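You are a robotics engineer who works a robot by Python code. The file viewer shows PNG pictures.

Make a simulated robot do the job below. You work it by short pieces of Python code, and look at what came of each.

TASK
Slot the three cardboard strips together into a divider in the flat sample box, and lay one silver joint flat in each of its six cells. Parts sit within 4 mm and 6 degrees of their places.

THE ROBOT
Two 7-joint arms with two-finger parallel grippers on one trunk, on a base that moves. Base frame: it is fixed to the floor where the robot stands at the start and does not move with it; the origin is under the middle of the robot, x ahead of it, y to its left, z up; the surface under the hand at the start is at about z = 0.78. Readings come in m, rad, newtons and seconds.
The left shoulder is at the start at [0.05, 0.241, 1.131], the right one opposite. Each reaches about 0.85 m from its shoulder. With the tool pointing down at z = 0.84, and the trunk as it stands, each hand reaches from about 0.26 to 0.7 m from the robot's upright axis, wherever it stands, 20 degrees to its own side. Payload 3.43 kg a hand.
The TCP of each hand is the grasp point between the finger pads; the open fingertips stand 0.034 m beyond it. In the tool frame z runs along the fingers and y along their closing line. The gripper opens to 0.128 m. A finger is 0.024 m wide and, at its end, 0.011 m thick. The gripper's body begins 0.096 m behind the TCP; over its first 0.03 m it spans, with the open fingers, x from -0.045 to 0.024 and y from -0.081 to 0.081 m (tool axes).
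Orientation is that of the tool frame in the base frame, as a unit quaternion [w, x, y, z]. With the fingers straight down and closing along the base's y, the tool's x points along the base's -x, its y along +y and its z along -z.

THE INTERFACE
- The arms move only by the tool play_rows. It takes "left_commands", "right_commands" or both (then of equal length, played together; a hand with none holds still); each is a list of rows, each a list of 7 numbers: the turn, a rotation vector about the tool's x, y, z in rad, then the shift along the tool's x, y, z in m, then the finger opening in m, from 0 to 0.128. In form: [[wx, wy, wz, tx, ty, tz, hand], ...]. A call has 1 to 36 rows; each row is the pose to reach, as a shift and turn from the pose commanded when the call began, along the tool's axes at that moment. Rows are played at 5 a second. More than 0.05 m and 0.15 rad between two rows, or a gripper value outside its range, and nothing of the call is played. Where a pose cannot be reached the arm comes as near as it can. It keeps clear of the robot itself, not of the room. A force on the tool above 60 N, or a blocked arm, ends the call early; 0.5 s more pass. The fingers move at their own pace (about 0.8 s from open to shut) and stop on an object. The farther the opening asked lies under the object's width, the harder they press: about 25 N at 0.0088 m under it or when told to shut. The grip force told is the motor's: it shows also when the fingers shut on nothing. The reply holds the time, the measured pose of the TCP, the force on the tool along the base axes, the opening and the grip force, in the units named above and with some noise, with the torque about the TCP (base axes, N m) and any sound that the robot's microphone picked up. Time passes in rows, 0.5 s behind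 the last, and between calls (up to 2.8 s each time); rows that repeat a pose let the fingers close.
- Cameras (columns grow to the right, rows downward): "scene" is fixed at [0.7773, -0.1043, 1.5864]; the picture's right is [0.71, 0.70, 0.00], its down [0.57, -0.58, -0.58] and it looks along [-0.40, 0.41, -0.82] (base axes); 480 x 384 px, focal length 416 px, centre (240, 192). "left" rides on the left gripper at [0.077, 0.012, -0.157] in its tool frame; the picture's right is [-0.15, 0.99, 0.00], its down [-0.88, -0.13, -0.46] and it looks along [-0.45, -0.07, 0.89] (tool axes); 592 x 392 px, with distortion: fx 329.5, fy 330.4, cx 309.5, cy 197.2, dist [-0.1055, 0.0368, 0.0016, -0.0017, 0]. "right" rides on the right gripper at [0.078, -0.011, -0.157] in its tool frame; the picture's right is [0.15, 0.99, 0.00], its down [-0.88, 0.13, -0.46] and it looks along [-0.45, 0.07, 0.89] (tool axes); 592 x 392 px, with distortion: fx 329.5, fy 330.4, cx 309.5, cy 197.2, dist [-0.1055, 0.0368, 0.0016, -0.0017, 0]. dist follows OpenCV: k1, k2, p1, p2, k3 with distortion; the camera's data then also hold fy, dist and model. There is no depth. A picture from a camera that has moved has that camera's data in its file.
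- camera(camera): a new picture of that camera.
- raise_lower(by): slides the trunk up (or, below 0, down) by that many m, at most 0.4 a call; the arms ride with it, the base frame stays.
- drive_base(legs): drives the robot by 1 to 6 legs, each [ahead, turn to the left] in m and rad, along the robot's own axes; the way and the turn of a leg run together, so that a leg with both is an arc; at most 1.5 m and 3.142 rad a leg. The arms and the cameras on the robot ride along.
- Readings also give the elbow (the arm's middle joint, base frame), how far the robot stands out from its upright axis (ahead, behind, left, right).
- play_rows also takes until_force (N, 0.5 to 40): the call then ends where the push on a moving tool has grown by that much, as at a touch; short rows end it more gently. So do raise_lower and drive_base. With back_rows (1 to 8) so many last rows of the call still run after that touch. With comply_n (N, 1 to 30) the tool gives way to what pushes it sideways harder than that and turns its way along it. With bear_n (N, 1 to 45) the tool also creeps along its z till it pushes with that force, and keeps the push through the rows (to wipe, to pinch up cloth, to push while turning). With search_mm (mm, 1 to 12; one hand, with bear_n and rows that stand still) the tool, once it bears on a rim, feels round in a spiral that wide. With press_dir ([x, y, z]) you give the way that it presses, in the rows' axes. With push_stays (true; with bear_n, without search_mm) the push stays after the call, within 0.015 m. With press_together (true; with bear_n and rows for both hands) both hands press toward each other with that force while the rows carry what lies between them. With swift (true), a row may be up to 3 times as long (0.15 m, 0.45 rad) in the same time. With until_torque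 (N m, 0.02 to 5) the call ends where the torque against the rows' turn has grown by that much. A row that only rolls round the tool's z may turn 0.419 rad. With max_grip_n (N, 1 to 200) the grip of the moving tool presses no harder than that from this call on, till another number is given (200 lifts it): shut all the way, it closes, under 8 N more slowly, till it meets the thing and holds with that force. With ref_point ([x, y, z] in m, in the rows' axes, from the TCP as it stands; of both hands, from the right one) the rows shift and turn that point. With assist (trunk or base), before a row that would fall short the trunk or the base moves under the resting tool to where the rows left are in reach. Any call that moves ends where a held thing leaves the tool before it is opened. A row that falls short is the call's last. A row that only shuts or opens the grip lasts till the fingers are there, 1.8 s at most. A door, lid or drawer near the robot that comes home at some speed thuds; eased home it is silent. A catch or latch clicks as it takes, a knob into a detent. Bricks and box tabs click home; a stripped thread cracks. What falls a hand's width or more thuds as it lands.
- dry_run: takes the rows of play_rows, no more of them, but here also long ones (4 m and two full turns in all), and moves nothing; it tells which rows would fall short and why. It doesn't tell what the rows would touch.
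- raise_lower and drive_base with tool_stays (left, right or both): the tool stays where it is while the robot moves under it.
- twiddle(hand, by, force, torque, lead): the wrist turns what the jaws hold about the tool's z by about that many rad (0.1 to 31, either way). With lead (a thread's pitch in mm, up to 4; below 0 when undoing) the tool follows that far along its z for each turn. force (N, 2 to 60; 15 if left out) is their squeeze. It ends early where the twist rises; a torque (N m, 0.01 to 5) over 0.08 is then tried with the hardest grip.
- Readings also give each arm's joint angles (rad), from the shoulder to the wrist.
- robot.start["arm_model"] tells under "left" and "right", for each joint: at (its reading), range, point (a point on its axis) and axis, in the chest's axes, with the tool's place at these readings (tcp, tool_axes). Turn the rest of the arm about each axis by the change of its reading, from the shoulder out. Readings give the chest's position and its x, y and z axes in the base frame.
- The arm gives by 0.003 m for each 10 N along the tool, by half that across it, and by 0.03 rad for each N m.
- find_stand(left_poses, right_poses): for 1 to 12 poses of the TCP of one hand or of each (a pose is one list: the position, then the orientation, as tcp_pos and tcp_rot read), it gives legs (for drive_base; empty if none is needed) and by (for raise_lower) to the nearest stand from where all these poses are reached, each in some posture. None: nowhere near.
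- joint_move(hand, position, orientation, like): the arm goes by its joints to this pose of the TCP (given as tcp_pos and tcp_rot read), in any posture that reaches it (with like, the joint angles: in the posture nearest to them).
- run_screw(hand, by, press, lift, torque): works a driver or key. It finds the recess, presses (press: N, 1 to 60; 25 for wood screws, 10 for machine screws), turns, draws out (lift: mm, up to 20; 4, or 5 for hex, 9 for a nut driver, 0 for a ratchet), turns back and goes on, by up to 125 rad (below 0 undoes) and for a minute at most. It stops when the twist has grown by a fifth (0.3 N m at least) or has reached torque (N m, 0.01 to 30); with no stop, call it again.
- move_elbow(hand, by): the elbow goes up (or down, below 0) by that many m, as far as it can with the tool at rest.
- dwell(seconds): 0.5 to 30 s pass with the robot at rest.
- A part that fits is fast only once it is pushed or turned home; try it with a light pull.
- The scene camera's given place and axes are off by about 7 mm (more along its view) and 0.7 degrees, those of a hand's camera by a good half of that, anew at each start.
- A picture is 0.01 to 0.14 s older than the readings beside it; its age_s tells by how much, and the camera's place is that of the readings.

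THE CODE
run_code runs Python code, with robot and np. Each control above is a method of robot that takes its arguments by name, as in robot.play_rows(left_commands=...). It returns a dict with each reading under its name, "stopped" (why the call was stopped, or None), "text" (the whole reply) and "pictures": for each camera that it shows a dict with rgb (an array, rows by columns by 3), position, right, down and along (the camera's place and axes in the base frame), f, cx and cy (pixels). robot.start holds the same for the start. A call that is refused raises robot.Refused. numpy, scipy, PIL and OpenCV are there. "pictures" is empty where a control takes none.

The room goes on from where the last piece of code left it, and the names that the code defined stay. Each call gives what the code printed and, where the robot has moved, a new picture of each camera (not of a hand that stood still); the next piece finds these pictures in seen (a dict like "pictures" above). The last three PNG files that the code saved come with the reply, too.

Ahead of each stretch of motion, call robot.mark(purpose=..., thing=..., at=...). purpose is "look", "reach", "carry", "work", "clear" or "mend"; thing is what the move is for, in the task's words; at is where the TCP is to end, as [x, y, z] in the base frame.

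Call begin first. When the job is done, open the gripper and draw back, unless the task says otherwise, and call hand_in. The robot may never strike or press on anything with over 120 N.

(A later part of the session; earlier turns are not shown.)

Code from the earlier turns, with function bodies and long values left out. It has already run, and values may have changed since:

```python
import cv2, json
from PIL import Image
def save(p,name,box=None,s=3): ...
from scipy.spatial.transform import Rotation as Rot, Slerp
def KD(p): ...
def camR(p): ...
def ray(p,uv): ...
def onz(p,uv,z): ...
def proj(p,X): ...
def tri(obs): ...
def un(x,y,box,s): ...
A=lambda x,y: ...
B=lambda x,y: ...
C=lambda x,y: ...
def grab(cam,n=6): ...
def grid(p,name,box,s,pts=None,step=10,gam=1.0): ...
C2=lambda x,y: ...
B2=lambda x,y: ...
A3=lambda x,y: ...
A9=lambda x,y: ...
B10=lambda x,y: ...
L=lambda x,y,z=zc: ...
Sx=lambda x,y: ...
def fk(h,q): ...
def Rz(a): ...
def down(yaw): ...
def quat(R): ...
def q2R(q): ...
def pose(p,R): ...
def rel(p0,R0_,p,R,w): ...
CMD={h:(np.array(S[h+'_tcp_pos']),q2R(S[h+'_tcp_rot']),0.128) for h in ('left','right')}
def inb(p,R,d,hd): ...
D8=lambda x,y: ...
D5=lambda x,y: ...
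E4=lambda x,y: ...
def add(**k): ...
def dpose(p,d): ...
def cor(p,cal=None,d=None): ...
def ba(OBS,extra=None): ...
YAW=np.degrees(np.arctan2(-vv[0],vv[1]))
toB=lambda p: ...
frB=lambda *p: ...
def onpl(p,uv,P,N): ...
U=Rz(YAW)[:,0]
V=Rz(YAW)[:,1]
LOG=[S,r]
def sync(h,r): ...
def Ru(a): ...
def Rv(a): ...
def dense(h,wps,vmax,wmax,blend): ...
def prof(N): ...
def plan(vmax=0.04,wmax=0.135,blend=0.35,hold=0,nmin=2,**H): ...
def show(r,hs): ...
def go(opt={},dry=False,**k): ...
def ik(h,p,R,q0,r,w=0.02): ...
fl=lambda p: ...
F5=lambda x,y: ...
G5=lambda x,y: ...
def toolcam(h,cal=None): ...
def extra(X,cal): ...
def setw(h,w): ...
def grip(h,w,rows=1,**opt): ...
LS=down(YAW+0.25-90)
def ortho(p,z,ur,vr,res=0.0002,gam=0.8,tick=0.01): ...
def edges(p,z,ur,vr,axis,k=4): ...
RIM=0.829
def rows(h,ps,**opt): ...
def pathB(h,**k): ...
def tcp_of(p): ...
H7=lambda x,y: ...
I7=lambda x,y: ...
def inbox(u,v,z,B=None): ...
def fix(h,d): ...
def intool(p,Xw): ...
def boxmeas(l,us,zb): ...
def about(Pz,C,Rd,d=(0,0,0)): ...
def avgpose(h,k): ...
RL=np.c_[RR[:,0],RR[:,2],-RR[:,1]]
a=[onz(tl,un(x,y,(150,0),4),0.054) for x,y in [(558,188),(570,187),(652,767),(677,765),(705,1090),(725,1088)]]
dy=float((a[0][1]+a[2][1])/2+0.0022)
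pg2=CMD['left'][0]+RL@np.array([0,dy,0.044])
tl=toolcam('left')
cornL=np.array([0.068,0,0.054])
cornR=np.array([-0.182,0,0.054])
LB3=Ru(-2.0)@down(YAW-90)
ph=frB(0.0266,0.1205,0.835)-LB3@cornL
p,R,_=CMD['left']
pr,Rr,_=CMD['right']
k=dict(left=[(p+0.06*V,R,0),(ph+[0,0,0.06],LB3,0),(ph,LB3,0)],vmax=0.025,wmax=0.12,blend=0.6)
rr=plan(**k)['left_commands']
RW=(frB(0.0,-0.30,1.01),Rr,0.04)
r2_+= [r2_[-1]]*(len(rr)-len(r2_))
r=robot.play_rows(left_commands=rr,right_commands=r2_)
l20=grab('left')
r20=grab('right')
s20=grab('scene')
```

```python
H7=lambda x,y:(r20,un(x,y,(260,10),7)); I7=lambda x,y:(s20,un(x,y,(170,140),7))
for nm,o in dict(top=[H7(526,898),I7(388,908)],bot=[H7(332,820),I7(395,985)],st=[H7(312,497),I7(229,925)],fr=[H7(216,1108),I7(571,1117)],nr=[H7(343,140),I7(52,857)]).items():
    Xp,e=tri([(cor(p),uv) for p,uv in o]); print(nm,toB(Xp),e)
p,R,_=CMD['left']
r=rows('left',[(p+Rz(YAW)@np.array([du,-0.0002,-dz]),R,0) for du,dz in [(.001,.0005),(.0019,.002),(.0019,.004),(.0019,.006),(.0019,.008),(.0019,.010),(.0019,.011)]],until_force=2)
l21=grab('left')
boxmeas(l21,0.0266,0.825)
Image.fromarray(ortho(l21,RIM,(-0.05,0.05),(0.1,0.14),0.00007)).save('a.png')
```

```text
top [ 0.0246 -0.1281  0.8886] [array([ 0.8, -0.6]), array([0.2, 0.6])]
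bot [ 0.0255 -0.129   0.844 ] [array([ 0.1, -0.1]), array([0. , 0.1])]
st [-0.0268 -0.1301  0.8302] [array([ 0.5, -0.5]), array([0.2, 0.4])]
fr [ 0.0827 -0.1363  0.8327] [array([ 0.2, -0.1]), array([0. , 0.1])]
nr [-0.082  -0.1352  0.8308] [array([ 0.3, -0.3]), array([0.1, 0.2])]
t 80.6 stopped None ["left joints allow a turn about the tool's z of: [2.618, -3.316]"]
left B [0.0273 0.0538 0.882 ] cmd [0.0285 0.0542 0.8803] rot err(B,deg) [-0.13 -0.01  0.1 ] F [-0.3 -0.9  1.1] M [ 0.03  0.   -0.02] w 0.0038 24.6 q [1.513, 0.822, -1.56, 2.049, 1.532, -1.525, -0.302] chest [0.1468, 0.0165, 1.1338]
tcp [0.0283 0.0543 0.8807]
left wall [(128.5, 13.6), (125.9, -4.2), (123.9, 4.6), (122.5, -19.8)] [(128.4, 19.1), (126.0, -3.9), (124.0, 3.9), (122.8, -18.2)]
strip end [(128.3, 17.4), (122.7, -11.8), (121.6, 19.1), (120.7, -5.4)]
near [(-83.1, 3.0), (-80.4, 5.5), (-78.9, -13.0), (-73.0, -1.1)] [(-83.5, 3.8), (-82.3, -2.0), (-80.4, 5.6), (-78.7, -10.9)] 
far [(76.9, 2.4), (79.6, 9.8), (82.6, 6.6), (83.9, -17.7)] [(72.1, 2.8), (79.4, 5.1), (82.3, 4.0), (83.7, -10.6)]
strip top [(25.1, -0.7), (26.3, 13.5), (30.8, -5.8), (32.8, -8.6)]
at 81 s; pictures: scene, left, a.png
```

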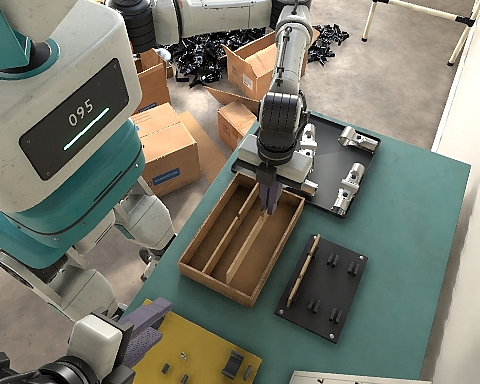

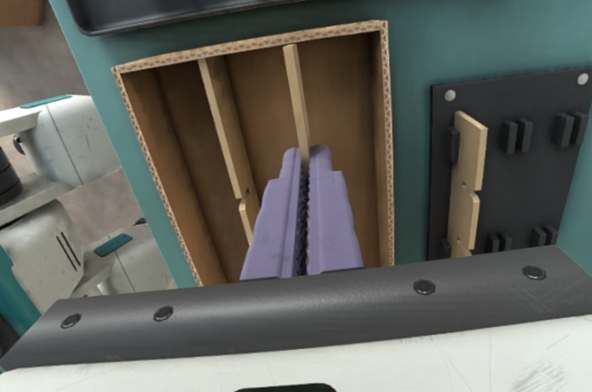

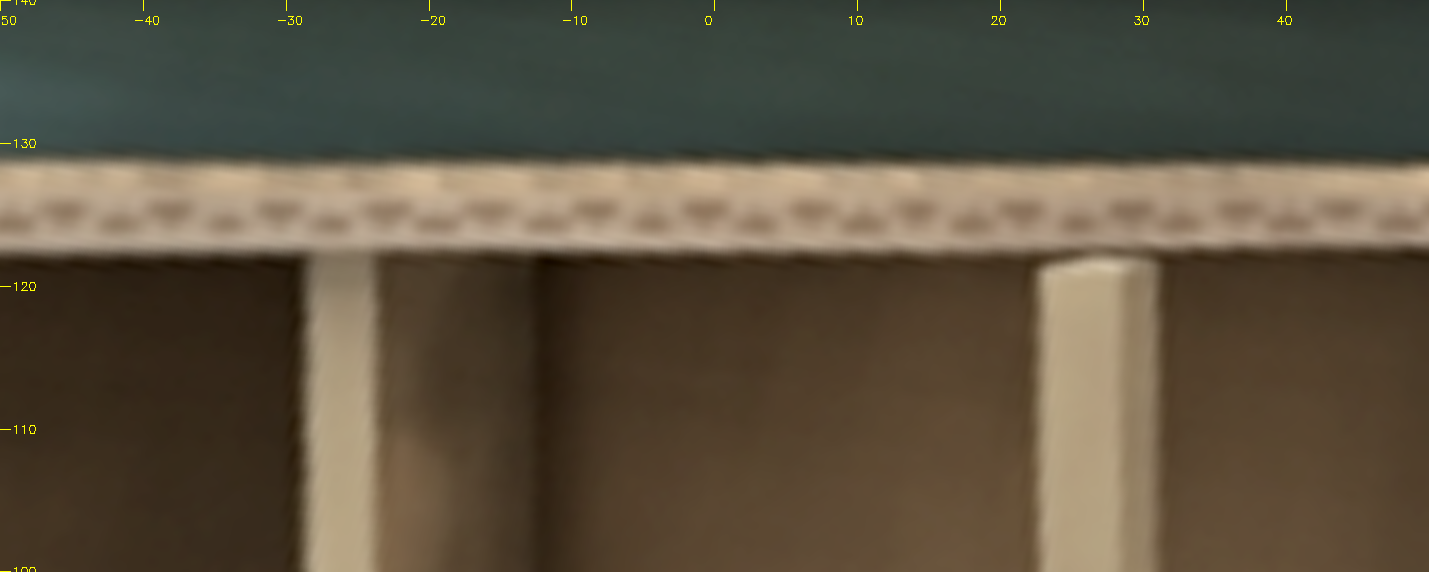

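```python
p,R,_=CMD['left']; Cl=p+R@np.array([0.0696,0,0.054])
ps=[about((p,R,0),Cl,Ru(1.9*f),(-0.0004*min(1,4*f),0.0004*min(1,4*f),-0.002*f)) for f in (.1,.3,.5,.7,.88,1)]
r=rows('left',ps,until_force=1.8)
M=np.array(r['left_moment'])@Rz(YAW)
if not r['stopped'] and abs(M[0])<0.09:
    p,R,_=CMD['left']; b=toB(p)
    zz=[.874,.870,.865,.860,.855,.850,.846,.843,.841,.840,.839,.838,.837,.836,.835,.834,.833]
    r=rows('left',[(frB(b[0],b[1],z),R,0) for z in zz],until_force=2.5)
    CMD['left']=(frB(b[0],b[1],toB(r['left_tcp_pos'])[2]),R,0)
s22=grab('scene'); l22=grab('left'); r22=grab('right')
boxmeas(l22,0.0266,0.784)
print('standing',edges(l22,0.828,(-.04,-.01),(.09,.115),'u'))
print([edges(s22,RIM,(-.04,.04),(v,v+.02),'u',6) for v in (-.11,-.02)])
Image.fromarray(ortho(l22,RIM,(-0.1,0.1),(0.0,0.15),0.00013)).save('a.png')
grid(r22,'b.png',(260,10,460,190),7,gam=0.8)
```

```text
t 82.1 stopped None ["left joints allow a turn about the tool's z of: [2.618, -3.316]"]
left B [0.0269 0.0536 0.877 ] cmd [0.0281 0.0528 0.8761] rot err(B,deg) [-0.18 -0.21 -0.22] F [ 0.5 -0.7 -0.7] M [ 0.02 -0.01  0.04] w 0.0038 24.8 q [1.511, 0.798, -1.574, 2.047, 1.511, -1.545, -0.281] chest [0.1467, 0.0165, 1.1338]
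t 84.9 stopped stopped in row 12 (left hand): the force on the tool changed by as much as was asked; the commanded pose now lies on the row's line, as far along as the tool got ["left joints allow a turn about the tool's z of: [2.618, -3.316]", "stopped in row 12 (left hand): the force on the tool changed by as much as was asked; the commanded pose now lies on the row's line, as far along as the tool got"]
left B [0.0274 0.0524 0.8413] cmd [0.0281 0.0528 0.833 ] rot err(B,deg) [-0.18 -0.21 -0.22] F [0.6 0.2 1.4] M [ 0.07  0.01 -0.03] w 0.0038 24.7 q [1.443, 0.789, -1.613, 2.03, 1.428, -1.489, -0.283] chest [0.1467, 0.0165, 1.1338]
tcp [0.0265 0.0521 0.8401]
left wall [(126.8, 18.6), (125.7, -5.5), (123.3, 4.7), (122.1, -21.7)] [(126.6, 24.1), (125.5, -5.2), (123.2, 4.8), (122.1, -23.9)]
strip end [(126.4, 18.0), (124.9, -6.9), (123.3, 4.4), (120.9, -16.4)]
near [(-83.5, 3.2), (-80.8, 6.0), (-79.4, -15.1), (-78.0, 0.7)] [(-84.1, 4.2), (-82.9, -2.7), (-81.0, 5.9), (-79.4, -12.3)] 
far [(76.4, 4.6), (78.6, 4.0), (81.6, 7.3), (82.8, -20.6)] [(73.0, 2.7), (81.4, 5.6), (82.8, -18.7), (84.1, 2.2)]
strip top [(23.2, -1.3), (24.5, 19.7), (29.2, -14.4), (31.2, -6.6)]
standing [(-29.5, 18.6), (-24.8, -11.4), (-20.0, -1.1), (-11.9, -2.7)]
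[[(-30.0, 9.9), (-25.2, -6.7), (-13.1, -5.2), (23.7, 11.8), (28.5, -9.4), (38.0, -5.6)], [(-29.9, 10.7), (-25.1, -8.8), (-13.0, -4.8), (24.2, 10.5), (28.9, -7.1), (38.4, -5.0)]]
at 85 s; pictures: scene, left, a.png, b.png
```

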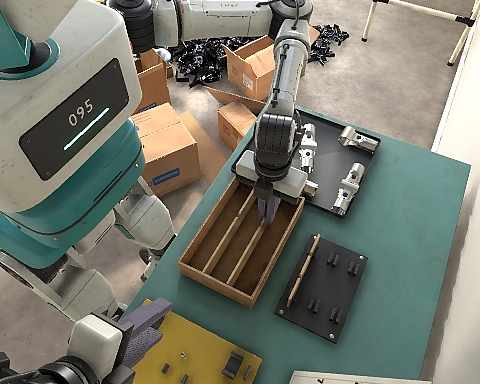

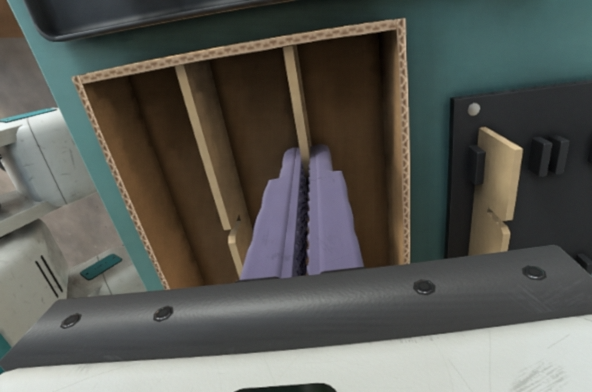

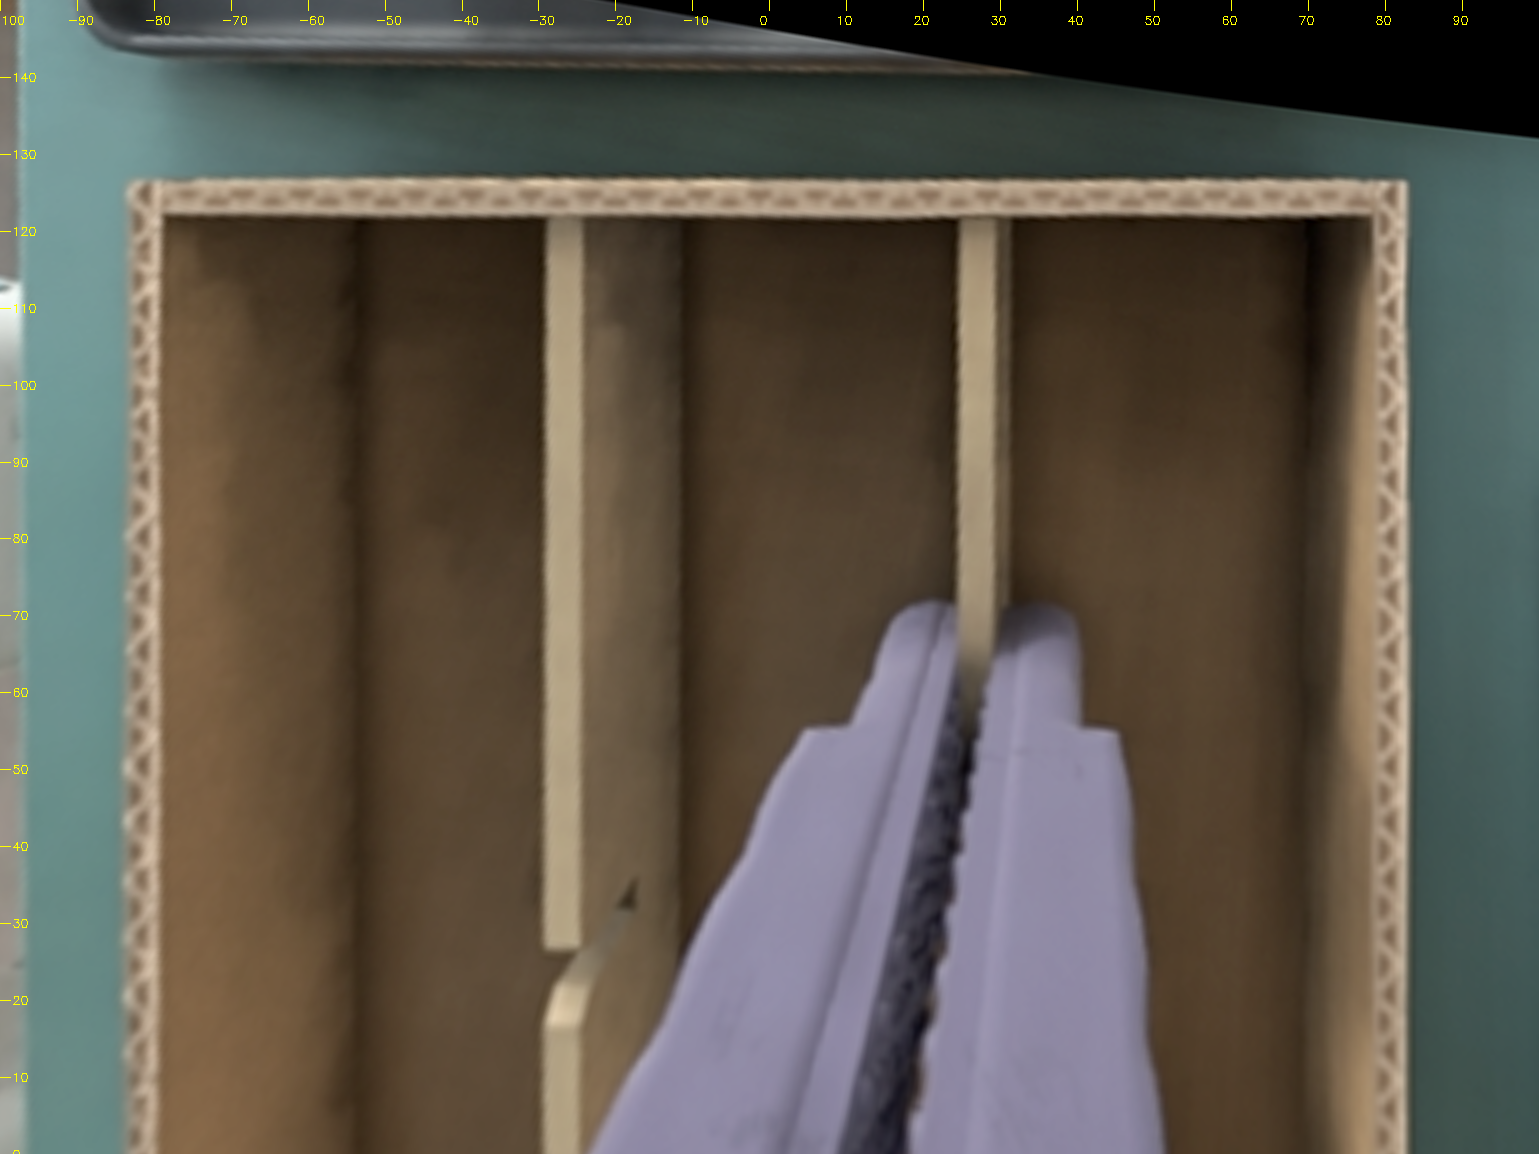

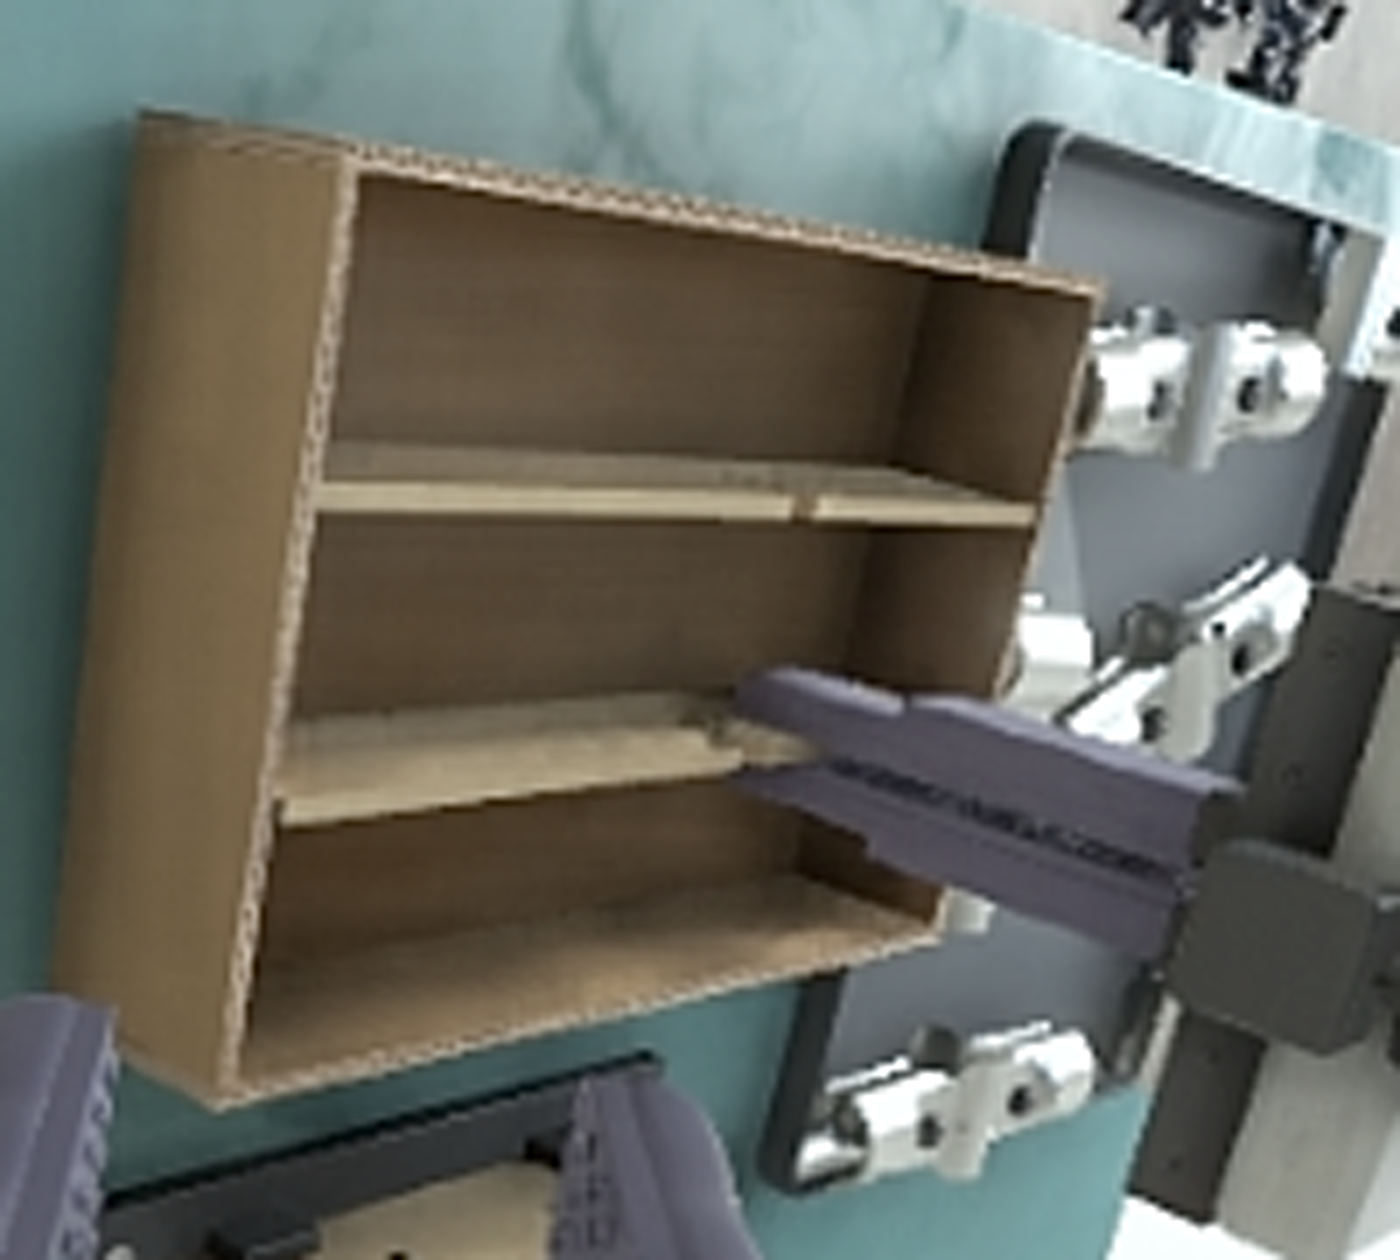

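```python
p,R,_=CMD['left']; Cl=p+R@np.array([0.0696,0,0.054])
r=rows('left',[about((p,R,0),Cl,Ru(0.6*f)) for f in (.33,.66,1)])
r23=grab('right'); save(np.concatenate([r22['rgb'][60:150,280:330],r23['rgb'][60:150,280:330]],1),'a.png',None,10)
```

```text
t 86.0 stopped None ["left joints allow a turn about the tool's z of: [2.618, -3.316]"]
left B [0.0272 0.0528 0.8399] cmd [0.0281 0.0522 0.8406] rot err(B,deg) [-0.16 -0.46  0.1 ] F [0.1 0.5 1.3] M [-0.07 -0.04  0.07] w 0.0038 25.4 q [1.443, 0.778, -1.616, 2.026, 1.421, -1.496, -0.272] chest [0.1467, 0.0165, 1.1339]
at 86 s; pictures: scene, a.png
```

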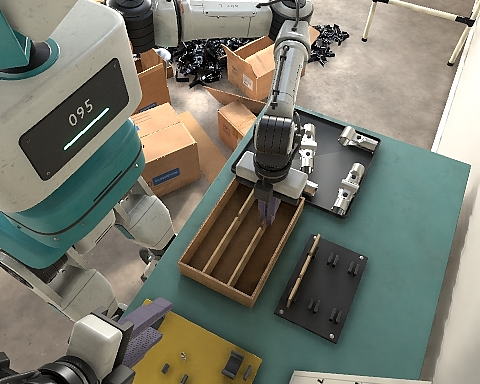

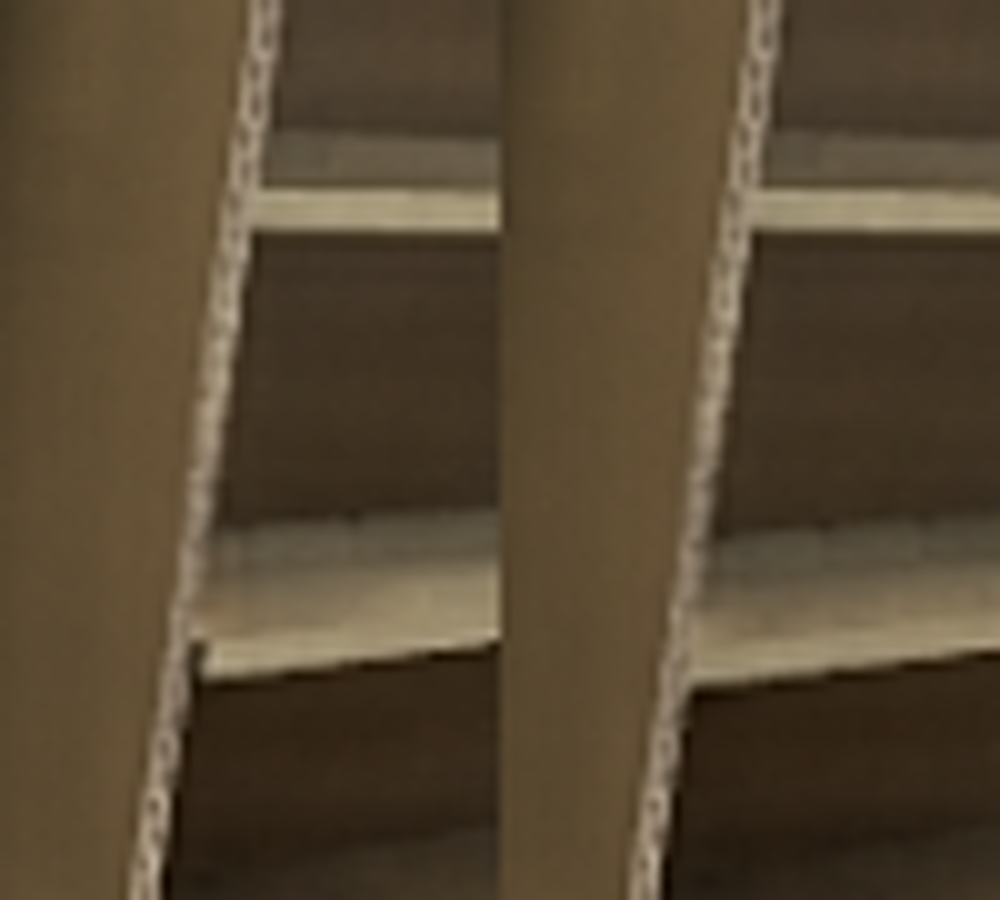

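```python
p,R,_=CMD['left']
robot.mark(purpose='clear',thing='first long cardboard strip',at=fl(p+[0,0,0.08]))
r=rows('left',[(p,R,0.008),(p,R,0.024)])
l23=grab('left'); print(edges(l23,0.828,(.015,.04),(.09,.115),'u'))
fix('left',[-0.0005,0,0])
pS=frB(0.1450,-0.024,0.8475)
k=dict(left=[(CMD['left'][0]+[0,0,0.08],R,0.024),(pS+[0,0,0.072],LS,0.024),(pS,LS,0.024)],vmax=0.022,blend=0.5)
robot.mark(purpose='reach',thing='short cardboard strip',at=fl(pS))
r=go(**k)
l24=grab('left')
def toolortho(p,z,yr,xr,res=0.0001):
    ys=np.arange(yr[0],yr[1],res); xs=np.arange(xr[1],xr[0],-res); yy,xx=np.meshgrid(ys,xs)
    uv=proj(toolcam(p['cam']),np.c_[xx.ravel(),yy.ravel(),np.full(xx.size,z)]).reshape(*xx.shape,2).astype(np.float32)
    return cv2.remap(p['rgb'],uv[...,0],uv[...,1],cv2.INTER_CUBIC)
print(toB(tcp_of(l24)[0]),edges(l24,0.8316,(.135,.155),(.03,.05),'u'),edges(l24,0.8316,(.135,.155),(-.095,-.075),'u'))
Image.fromarray(ortho(l24,0.8316,(-0.03,0.2),(-0.12,0.08),0.0002)).save('a.png')
```

```text
t 87.3 stopped None ['left_mean force: [0.17, -0.24, 1.0]', 'right_mean force: [0.13, 0.18, -0.18]', "left joints allow a turn about the tool's z of: [2.618, -3.316]"]
left B [0.0272 0.0533 0.8396] cmd [0.0281 0.0522 0.8406] rot err(B,deg) [ 0.07 -0.    0.01] F [ 0.1  0.3 -0.1] M [0.03 0.05 0.01] w 0.0239 0.1 q [1.442, 0.778, -1.614, 2.021, 1.426, -1.499, -0.276] chest [0.1468, 0.0165, 1.1338]
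[(23.4, -1.4), (24.6, 19.0), (29.3, -14.3), (31.3, -5.7)]
t 90.9 stopped None ["left joints allow a turn about the tool's z of: [2.443, -3.491]"]
left B [ 0.1443 -0.0238  0.846 ] cmd [ 0.145  -0.024   0.8475] rot err(B,deg) [ 0.09  0.07 -0.15] F [ 0.1 -0.3 -0.4] M [ 0.04 -0.01 -0.01] w 0.0239 0.1 q [1.471, 0.394, -1.578, 1.414, 1.487, -1.517, -0.504] chest [0.1473, 0.0178, 1.1323]
[ 0.1436 -0.0239  0.8469] [(142.4, 19.5), (147.1, -12.8), (148.9, -9.3), (154.5, -3.5)] [(139.2, 2.5), (143.0, 5.8), (148.8, -6.6), (154.6, 5.3)]
at 91 s; pictures: scene, left, a.png
```

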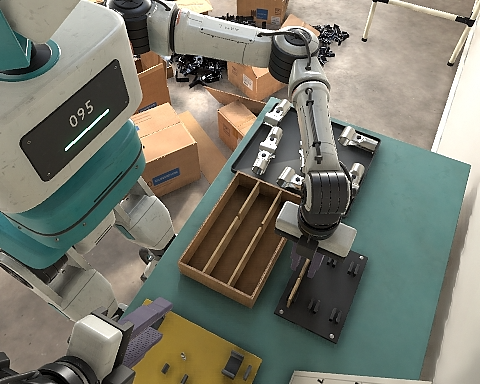

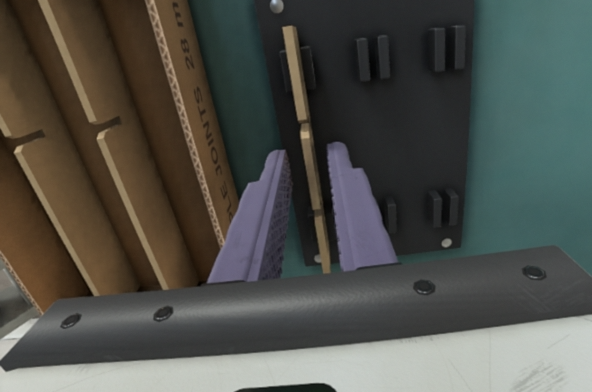

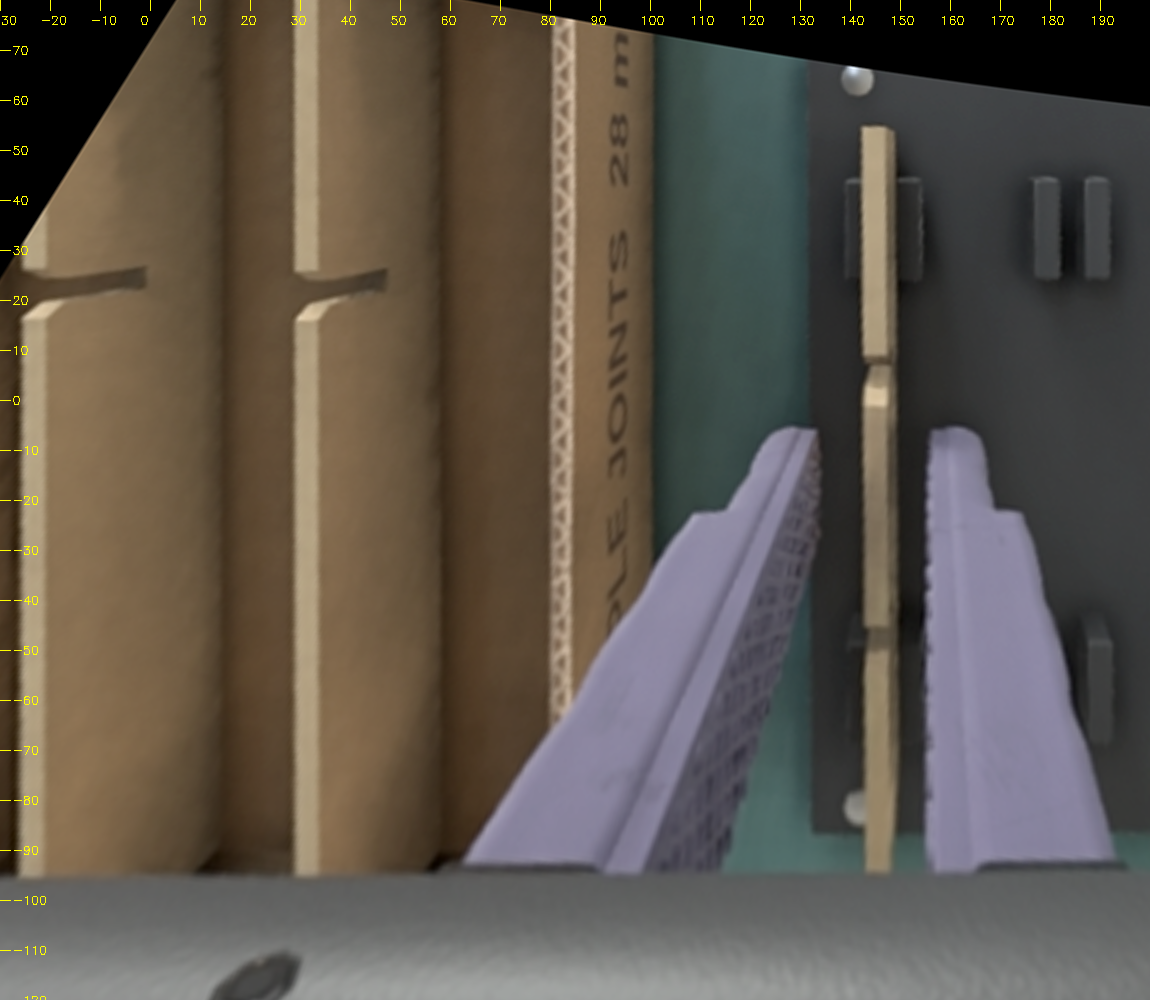

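```python
p=pS+0.0011*U
r=rows('left',[(p,LS,0.016),(p,LS,0.0)])
assert 0.002<r['left_grip_width']<0.005
RLh=Ru(-90)@down(YAW); RRh=Ru(90)@down(YAW)
pLh=frB(0.05,-0.14,1.0); pRpre=frB(0.044,-0.14-0.0743-0.04,1.0)
robot.mark(purpose='carry',thing='short cardboard strip',at=fl(pLh))
r=go(left=[(p+[0,0,0.12],LS,0),(pLh,RLh,0)],right=[(pRpre,RRh,0.03)],vmax=0.022,wmax=0.13,blend=0.7)
l25=grab('left'); r25=grab('right')
grid(r25,'a.png',(200,0,440,300),4); grid(l25,'b.png',(200,0,440,300),4)
```

```text
t 91.7 stopped None ["left joints allow a turn about the tool's z of: [2.443, -3.491]"]
left B [ 0.1452 -0.0236  0.8485] cmd [ 0.1461 -0.024   0.8475] rot err(B,deg) [ 0.09  0.07 -0.15] F [-0.3  0.1  0.2] M [-0.01 -0.01 -0.03] w 0.0036 24.6 q [1.473, 0.393, -1.576, 1.408, 1.487, -1.518, -0.508] chest [0.1473, 0.0179, 1.1323]
t 97.0 stopped None ["left joints allow a turn about the tool's z of: [3.491, -3.142]", "right joints allow a turn about the tool's z of: [6.283, -0.349]"]
left B [ 0.0514 -0.1409  1.0001] cmd [ 0.05 -0.14  1.  ] rot err(B,deg) [ 0.04 -0.25  0.1 ] F [ 0.9 -0.2  0.2] M [-0.02 -0.02 -0.01] w 0.0032 25.1 q [0.805, 0.768, -1.038, 1.883, 2.47, -0.597, 0.183] chest [0.1466, 0.0174, 1.1337]
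right B [ 0.0456 -0.2543  1.    ] cmd [ 0.044  -0.2543  1.    ] rot err(B,deg) [ 0.33  0.03 -0.23] F [ 0.1 -0.3 -1.3] M [ 0.04 -0.01 -0.01] w 0.0306 0.2 q [0.494, 0.934, -0.538, 1.717, -0.586, 1.178, -3.012] chest [0.1466, 0.0174, 1.1337]
at 97 s; pictures: scene, right, left, a.png, b.png
```

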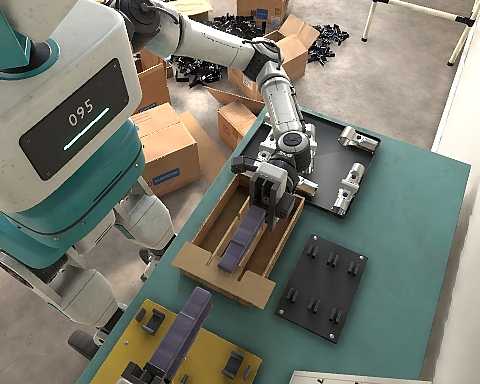

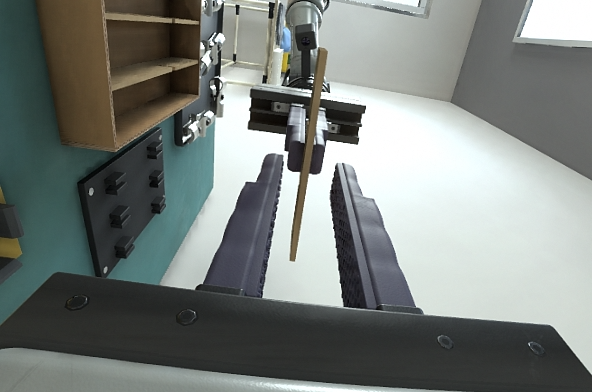

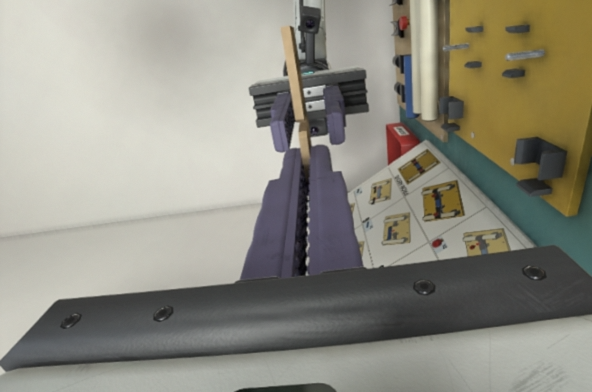

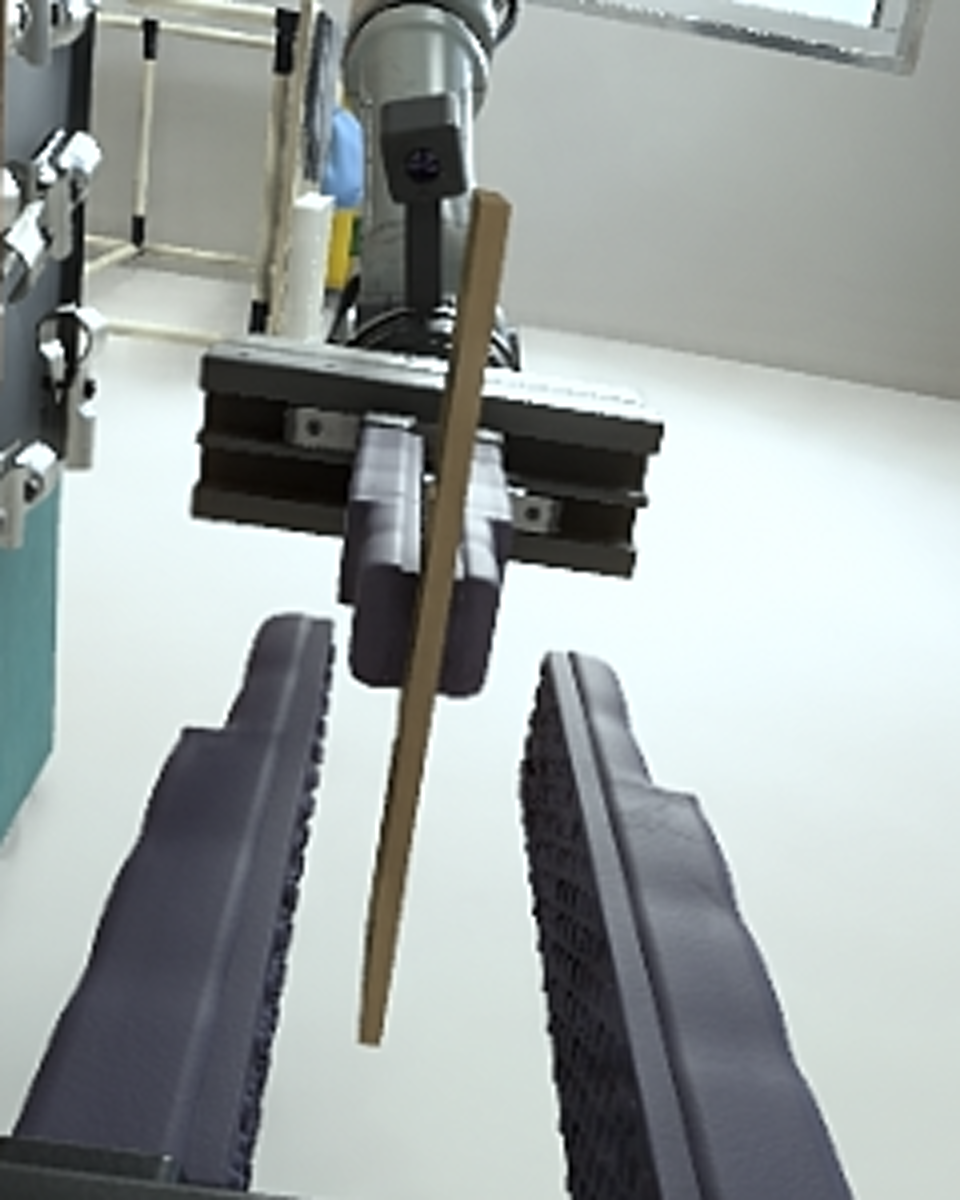

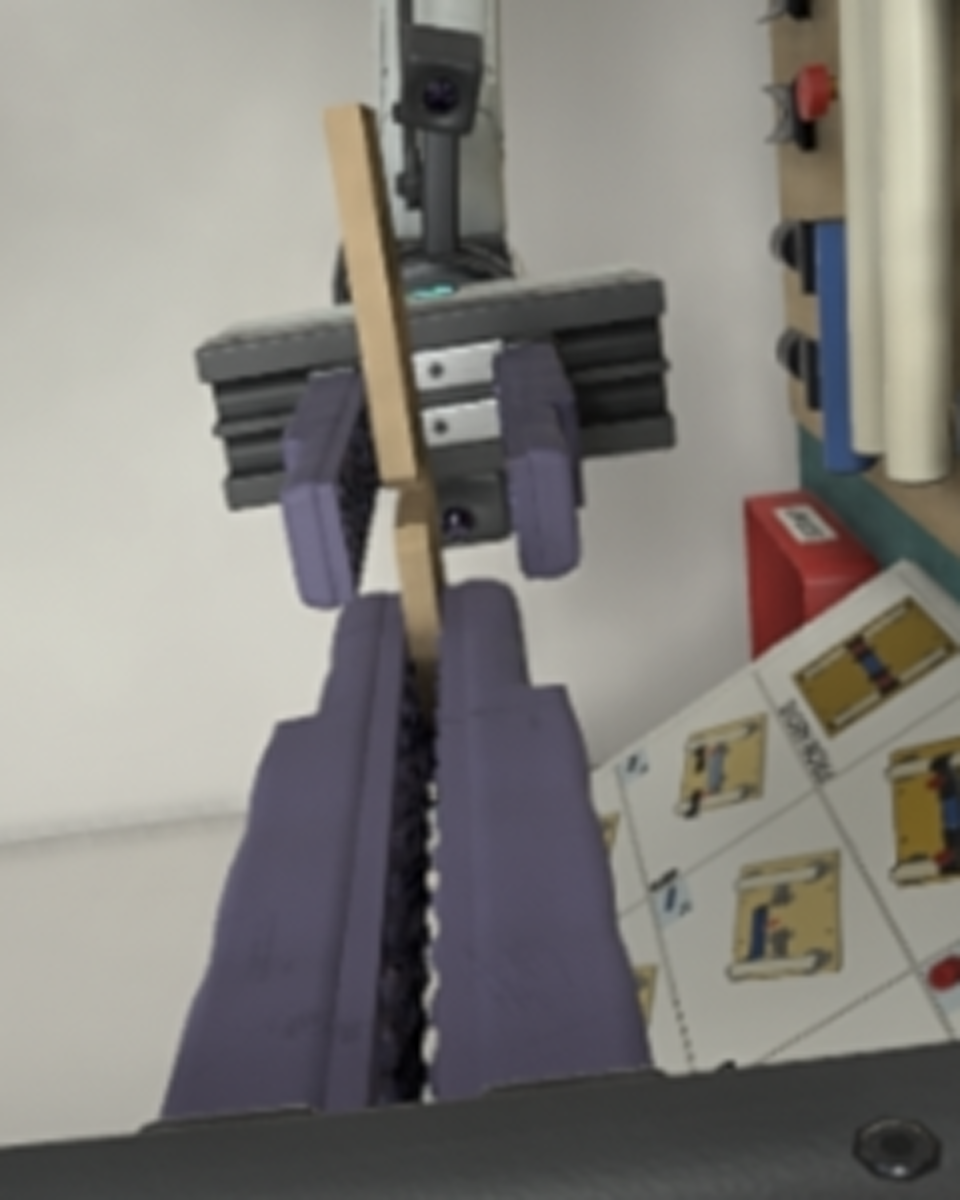

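```python
tr=toolcam('right')
a=np.array([onz(tr,un(x,y,(200,0),4),0.055) for x,y in [(484,198),(513,202),(358,1043),(380,1046)]]); print(a)
dy=a[:,1].mean(); assert abs(dy)<0.004
r=go(left=[(pLh+RRh@np.array([0,-dy,-0.0405]),RLh,0)],right=[(pRpre,RRh,0.018)],vmax=0.012)
robot.mark(purpose='reach',thing='short cardboard strip (handover)',at=fl(pRpre))
r=grip('right',0.0)
assert 0.002<r['right_grip_width']<0.005
show(r,['left'])
r=grip('left',0.03)
r26=grab('right'); s26=grab('scene')
grid(s26,'a.png',(150,200,300,350),7); grid(r26,'b.png',(280,0,360,200),6)
```

```text
[[ 0.072  -0.0028  0.055 ]
 [ 0.0721  0.0015  0.055 ]
 [-0.0827 -0.0022  0.055 ]
 [-0.0827  0.0021  0.055 ]]
t 98.4 stopped None ["left joints allow a turn about the tool's z of: [3.491, -2.967]", "right joints allow a turn about the tool's z of: [6.283, -0.349]"]
left B [ 0.05   -0.1817  1.0012] cmd [ 0.05   -0.1805  1.0004] rot err(B,deg) [ 0.21 -0.28  0.1 ] F [-0.2 -0.4 -0.8] M [ 0.01 -0.   -0.01] w 0.0032 24.7 q [0.86, 0.668, -1.11, 1.861, 2.391, -0.513, 0.251] chest [0.1466, 0.0173, 1.1337]
right B [ 0.0457 -0.2542  1.    ] cmd [ 0.044  -0.2543  1.    ] rot err(B,deg) [ 0.33  0.03 -0.23] F [ 0.2  0.5 -0.6] M [0.02 0.02 0.01] w 0.0178 0.0 q [0.496, 0.934, -0.539, 1.717, -0.586, 1.176, -3.012] chest [0.1466, 0.0173, 1.1337]
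t 99.2 stopped None ['left_mean force: [0.11, -0.19, -0.45]', 'right_mean force: [-0.3, 0.19, 0.33]', "right joints allow a turn about the tool's z of: [6.283, -0.349]"]
right B [ 0.0457 -0.2541  1.0004] cmd [ 0.044  -0.2543  1.    ] rot err(B,deg) [ 0.31 -0.13 -0.23] F [-0.3  0.1  1.3] M [ 0.02 -0.03  0.03] w 0.0035 25.1 q [0.496, 0.934, -0.538, 1.717, -0.585, 1.176, -3.012] chest [0.1466, 0.0174, 1.1337]
t 99.2 stopped None ['left_mean force: [0.11, -0.19, -0.45]', 'right_mean force: [-0.3, 0.19, 0.33]', "right joints allow a turn about the tool's z of: [6.283, -0.349]"]
left B [ 0.0498 -0.1815  1.0008] cmd [ 0.05   -0.1805  1.0004] rot err(B,deg) [ 0.21 -0.28  0.1 ] F [ 0.4 -0.5 -1.5] M [ 0.09  0.03 -0.02] w 0.0032 25.4 q [0.862, 0.67, -1.112, 1.862, 2.389, -0.513, 0.255] chest [0.1466, 0.0174, 1.1337]
t 100.2 stopped None ['left_mean force: [-0.14, 0.01, -0.56]', 'right_mean force: [-0.09, 0.1, 0.78]', "left joints allow a turn about the tool's z of: [3.491, -2.967]"]
left B [ 0.05   -0.1814  1.0013] cmd [ 0.05   -0.1805  1.0004] rot err(B,deg) [ 0.19 -0.36  0.02] F [-0.1  0.2  0.4] M [-0.01  0.    0.01] w 0.0303 0.0 q [0.864, 0.67, -1.112, 1.864, 2.389, -0.511, 0.257] chest [0.1466, 0.0174, 1.1337]
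at 100 s; pictures: scene, right, left, a.png, b.png
```

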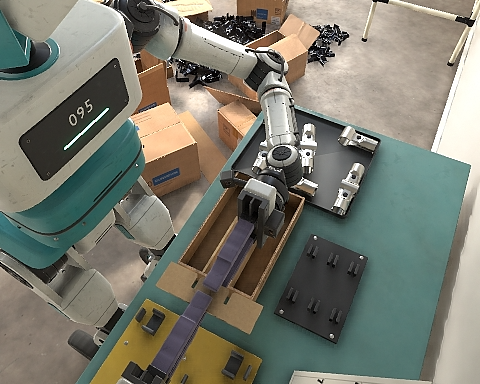

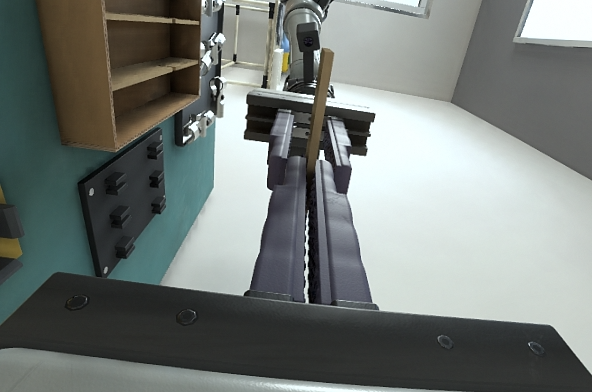

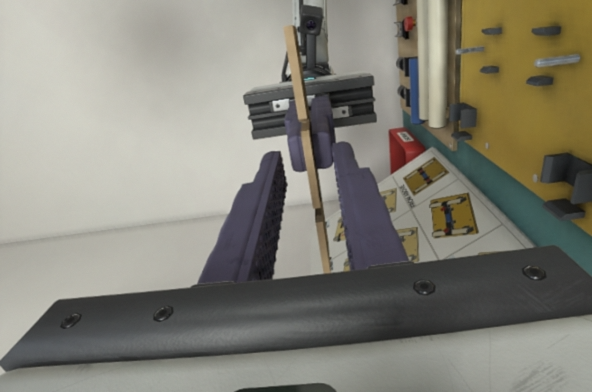

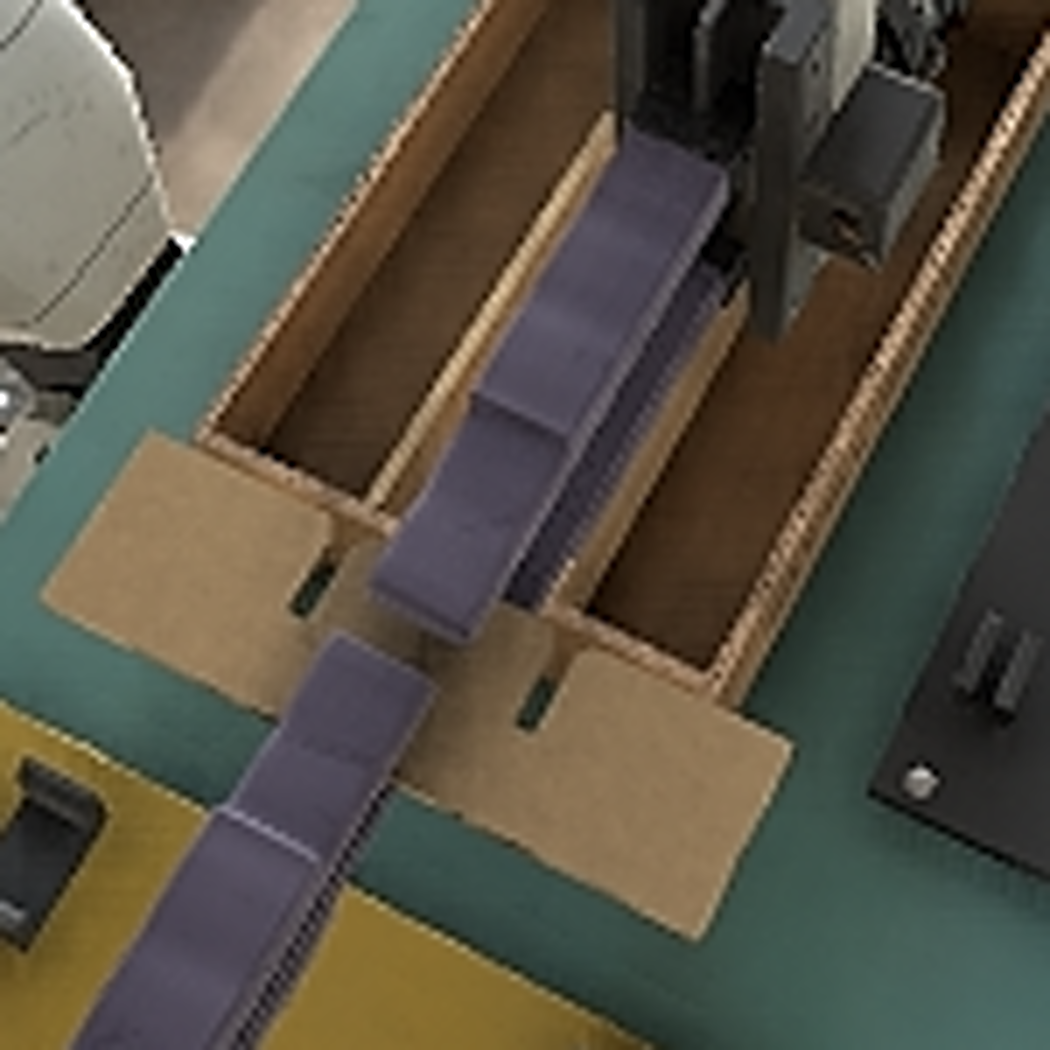

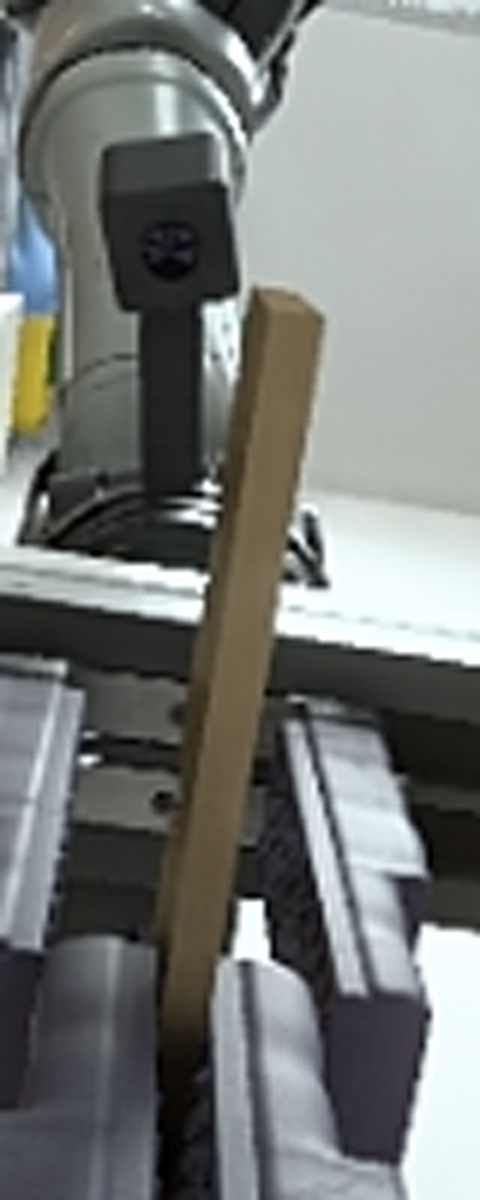

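```python
cs=[toB(onz(cor(s26),un(x,y,(150,200),7),1.002)) for x,y in [(42,598),(697,940),(150,430),(795,745)]]; print(cs,np.degrees(np.arctan2(cs[1][1]-cs[0][1],cs[1][0]-cs[0][0])))
pl,Rl,_=CMD['left']; CMD['right']=(CMD['right'][0],Ru(0.3)@Rz(-0.2)@RRh,0)
LW=(frB(0.03,0.18,0.97),Ru(-45)@down(YAW),0.05)
RD=down(YAW); ph=frB(-0.006,0.0213,0.896)
robot.mark(purpose='carry',thing='short cardboard strip',at=fl(frB(-0.006,0.0213,0.843)))
a=plan(left=[(pl+0.09*V,Rl,0.03),LW],vmax=0.03,blend=0.7)['left_commands']
b=plan(right=[(frB(-0.006,0.0213,0.95),RD,0),(ph,RD,0)],vmax=0.022,wmax=0.12,blend=0.7)['right_commands']
b=[[0,0,0,0,0,0,0.]]*3+b; a+=[a[-1]]*(len(b)-len(a))
d=robot.dry_run(left_commands=a,right_commands=b)['text']; print(d); assert 'every row' in d
r=robot.play_rows(left_commands=a,right_commands=b); LOG.append(r); CMD['left']=LW; CMD['right']=(ph,RD,0); show(r,['left','right'])
l27=grab('left'); r27=grab('right')
Image.fromarray(ortho(r27,0.8285,(-0.1,0.1),(-0.05,0.09),0.00013)).save('a.png')
grid(l27,'b.png',(170,0,410,200),7,gam=0.8)
print(toB(tcp_of(r27)[0]))
```

```text
[array([-0.0279, -0.241 ,  1.002 ]), array([ 0.1274, -0.241 ,  1.002 ]), array([-0.0288, -0.1976,  1.002 ]), array([ 0.1276, -0.1964,  1.002 ])] 0.0019408253767495298
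every row is in reach
t 104.7 stopped None ["left joints allow a turn about the tool's z of: [3.316, -2.618]", "right joints allow a turn about the tool's z of: [4.712, -1.396]"]
left B [0.0283 0.1783 0.9703] cmd [0.03 0.18 0.97] rot err(B,deg) [-0.09 -0.32  0.21] F [ 1.3  0.8 -0.1] M [-0.01  0.    0.  ] w 0.0483 0.0 q [0.887, 1.461, -0.827, 1.847, 2.25, -1.346, 0.342] chest [0.1466, 0.0174, 1.1336]
right B [-0.0038  0.022   0.8974] cmd [-0.006   0.0213  0.896 ] rot err(B,deg) [-0.1   0.13 -0.05] F [0.2 0.6 0.1] M [-0.02  0.04 -0.02] w 0.0035 25.4 q [1.482, -0.194, -1.485, 1.398, -1.672, 1.66, -1.599] chest [0.1466, 0.0174, 1.1336]
[-0.0043  0.0218  0.8966]
at 105 s; pictures: scene, right, left, a.png, b.png
```

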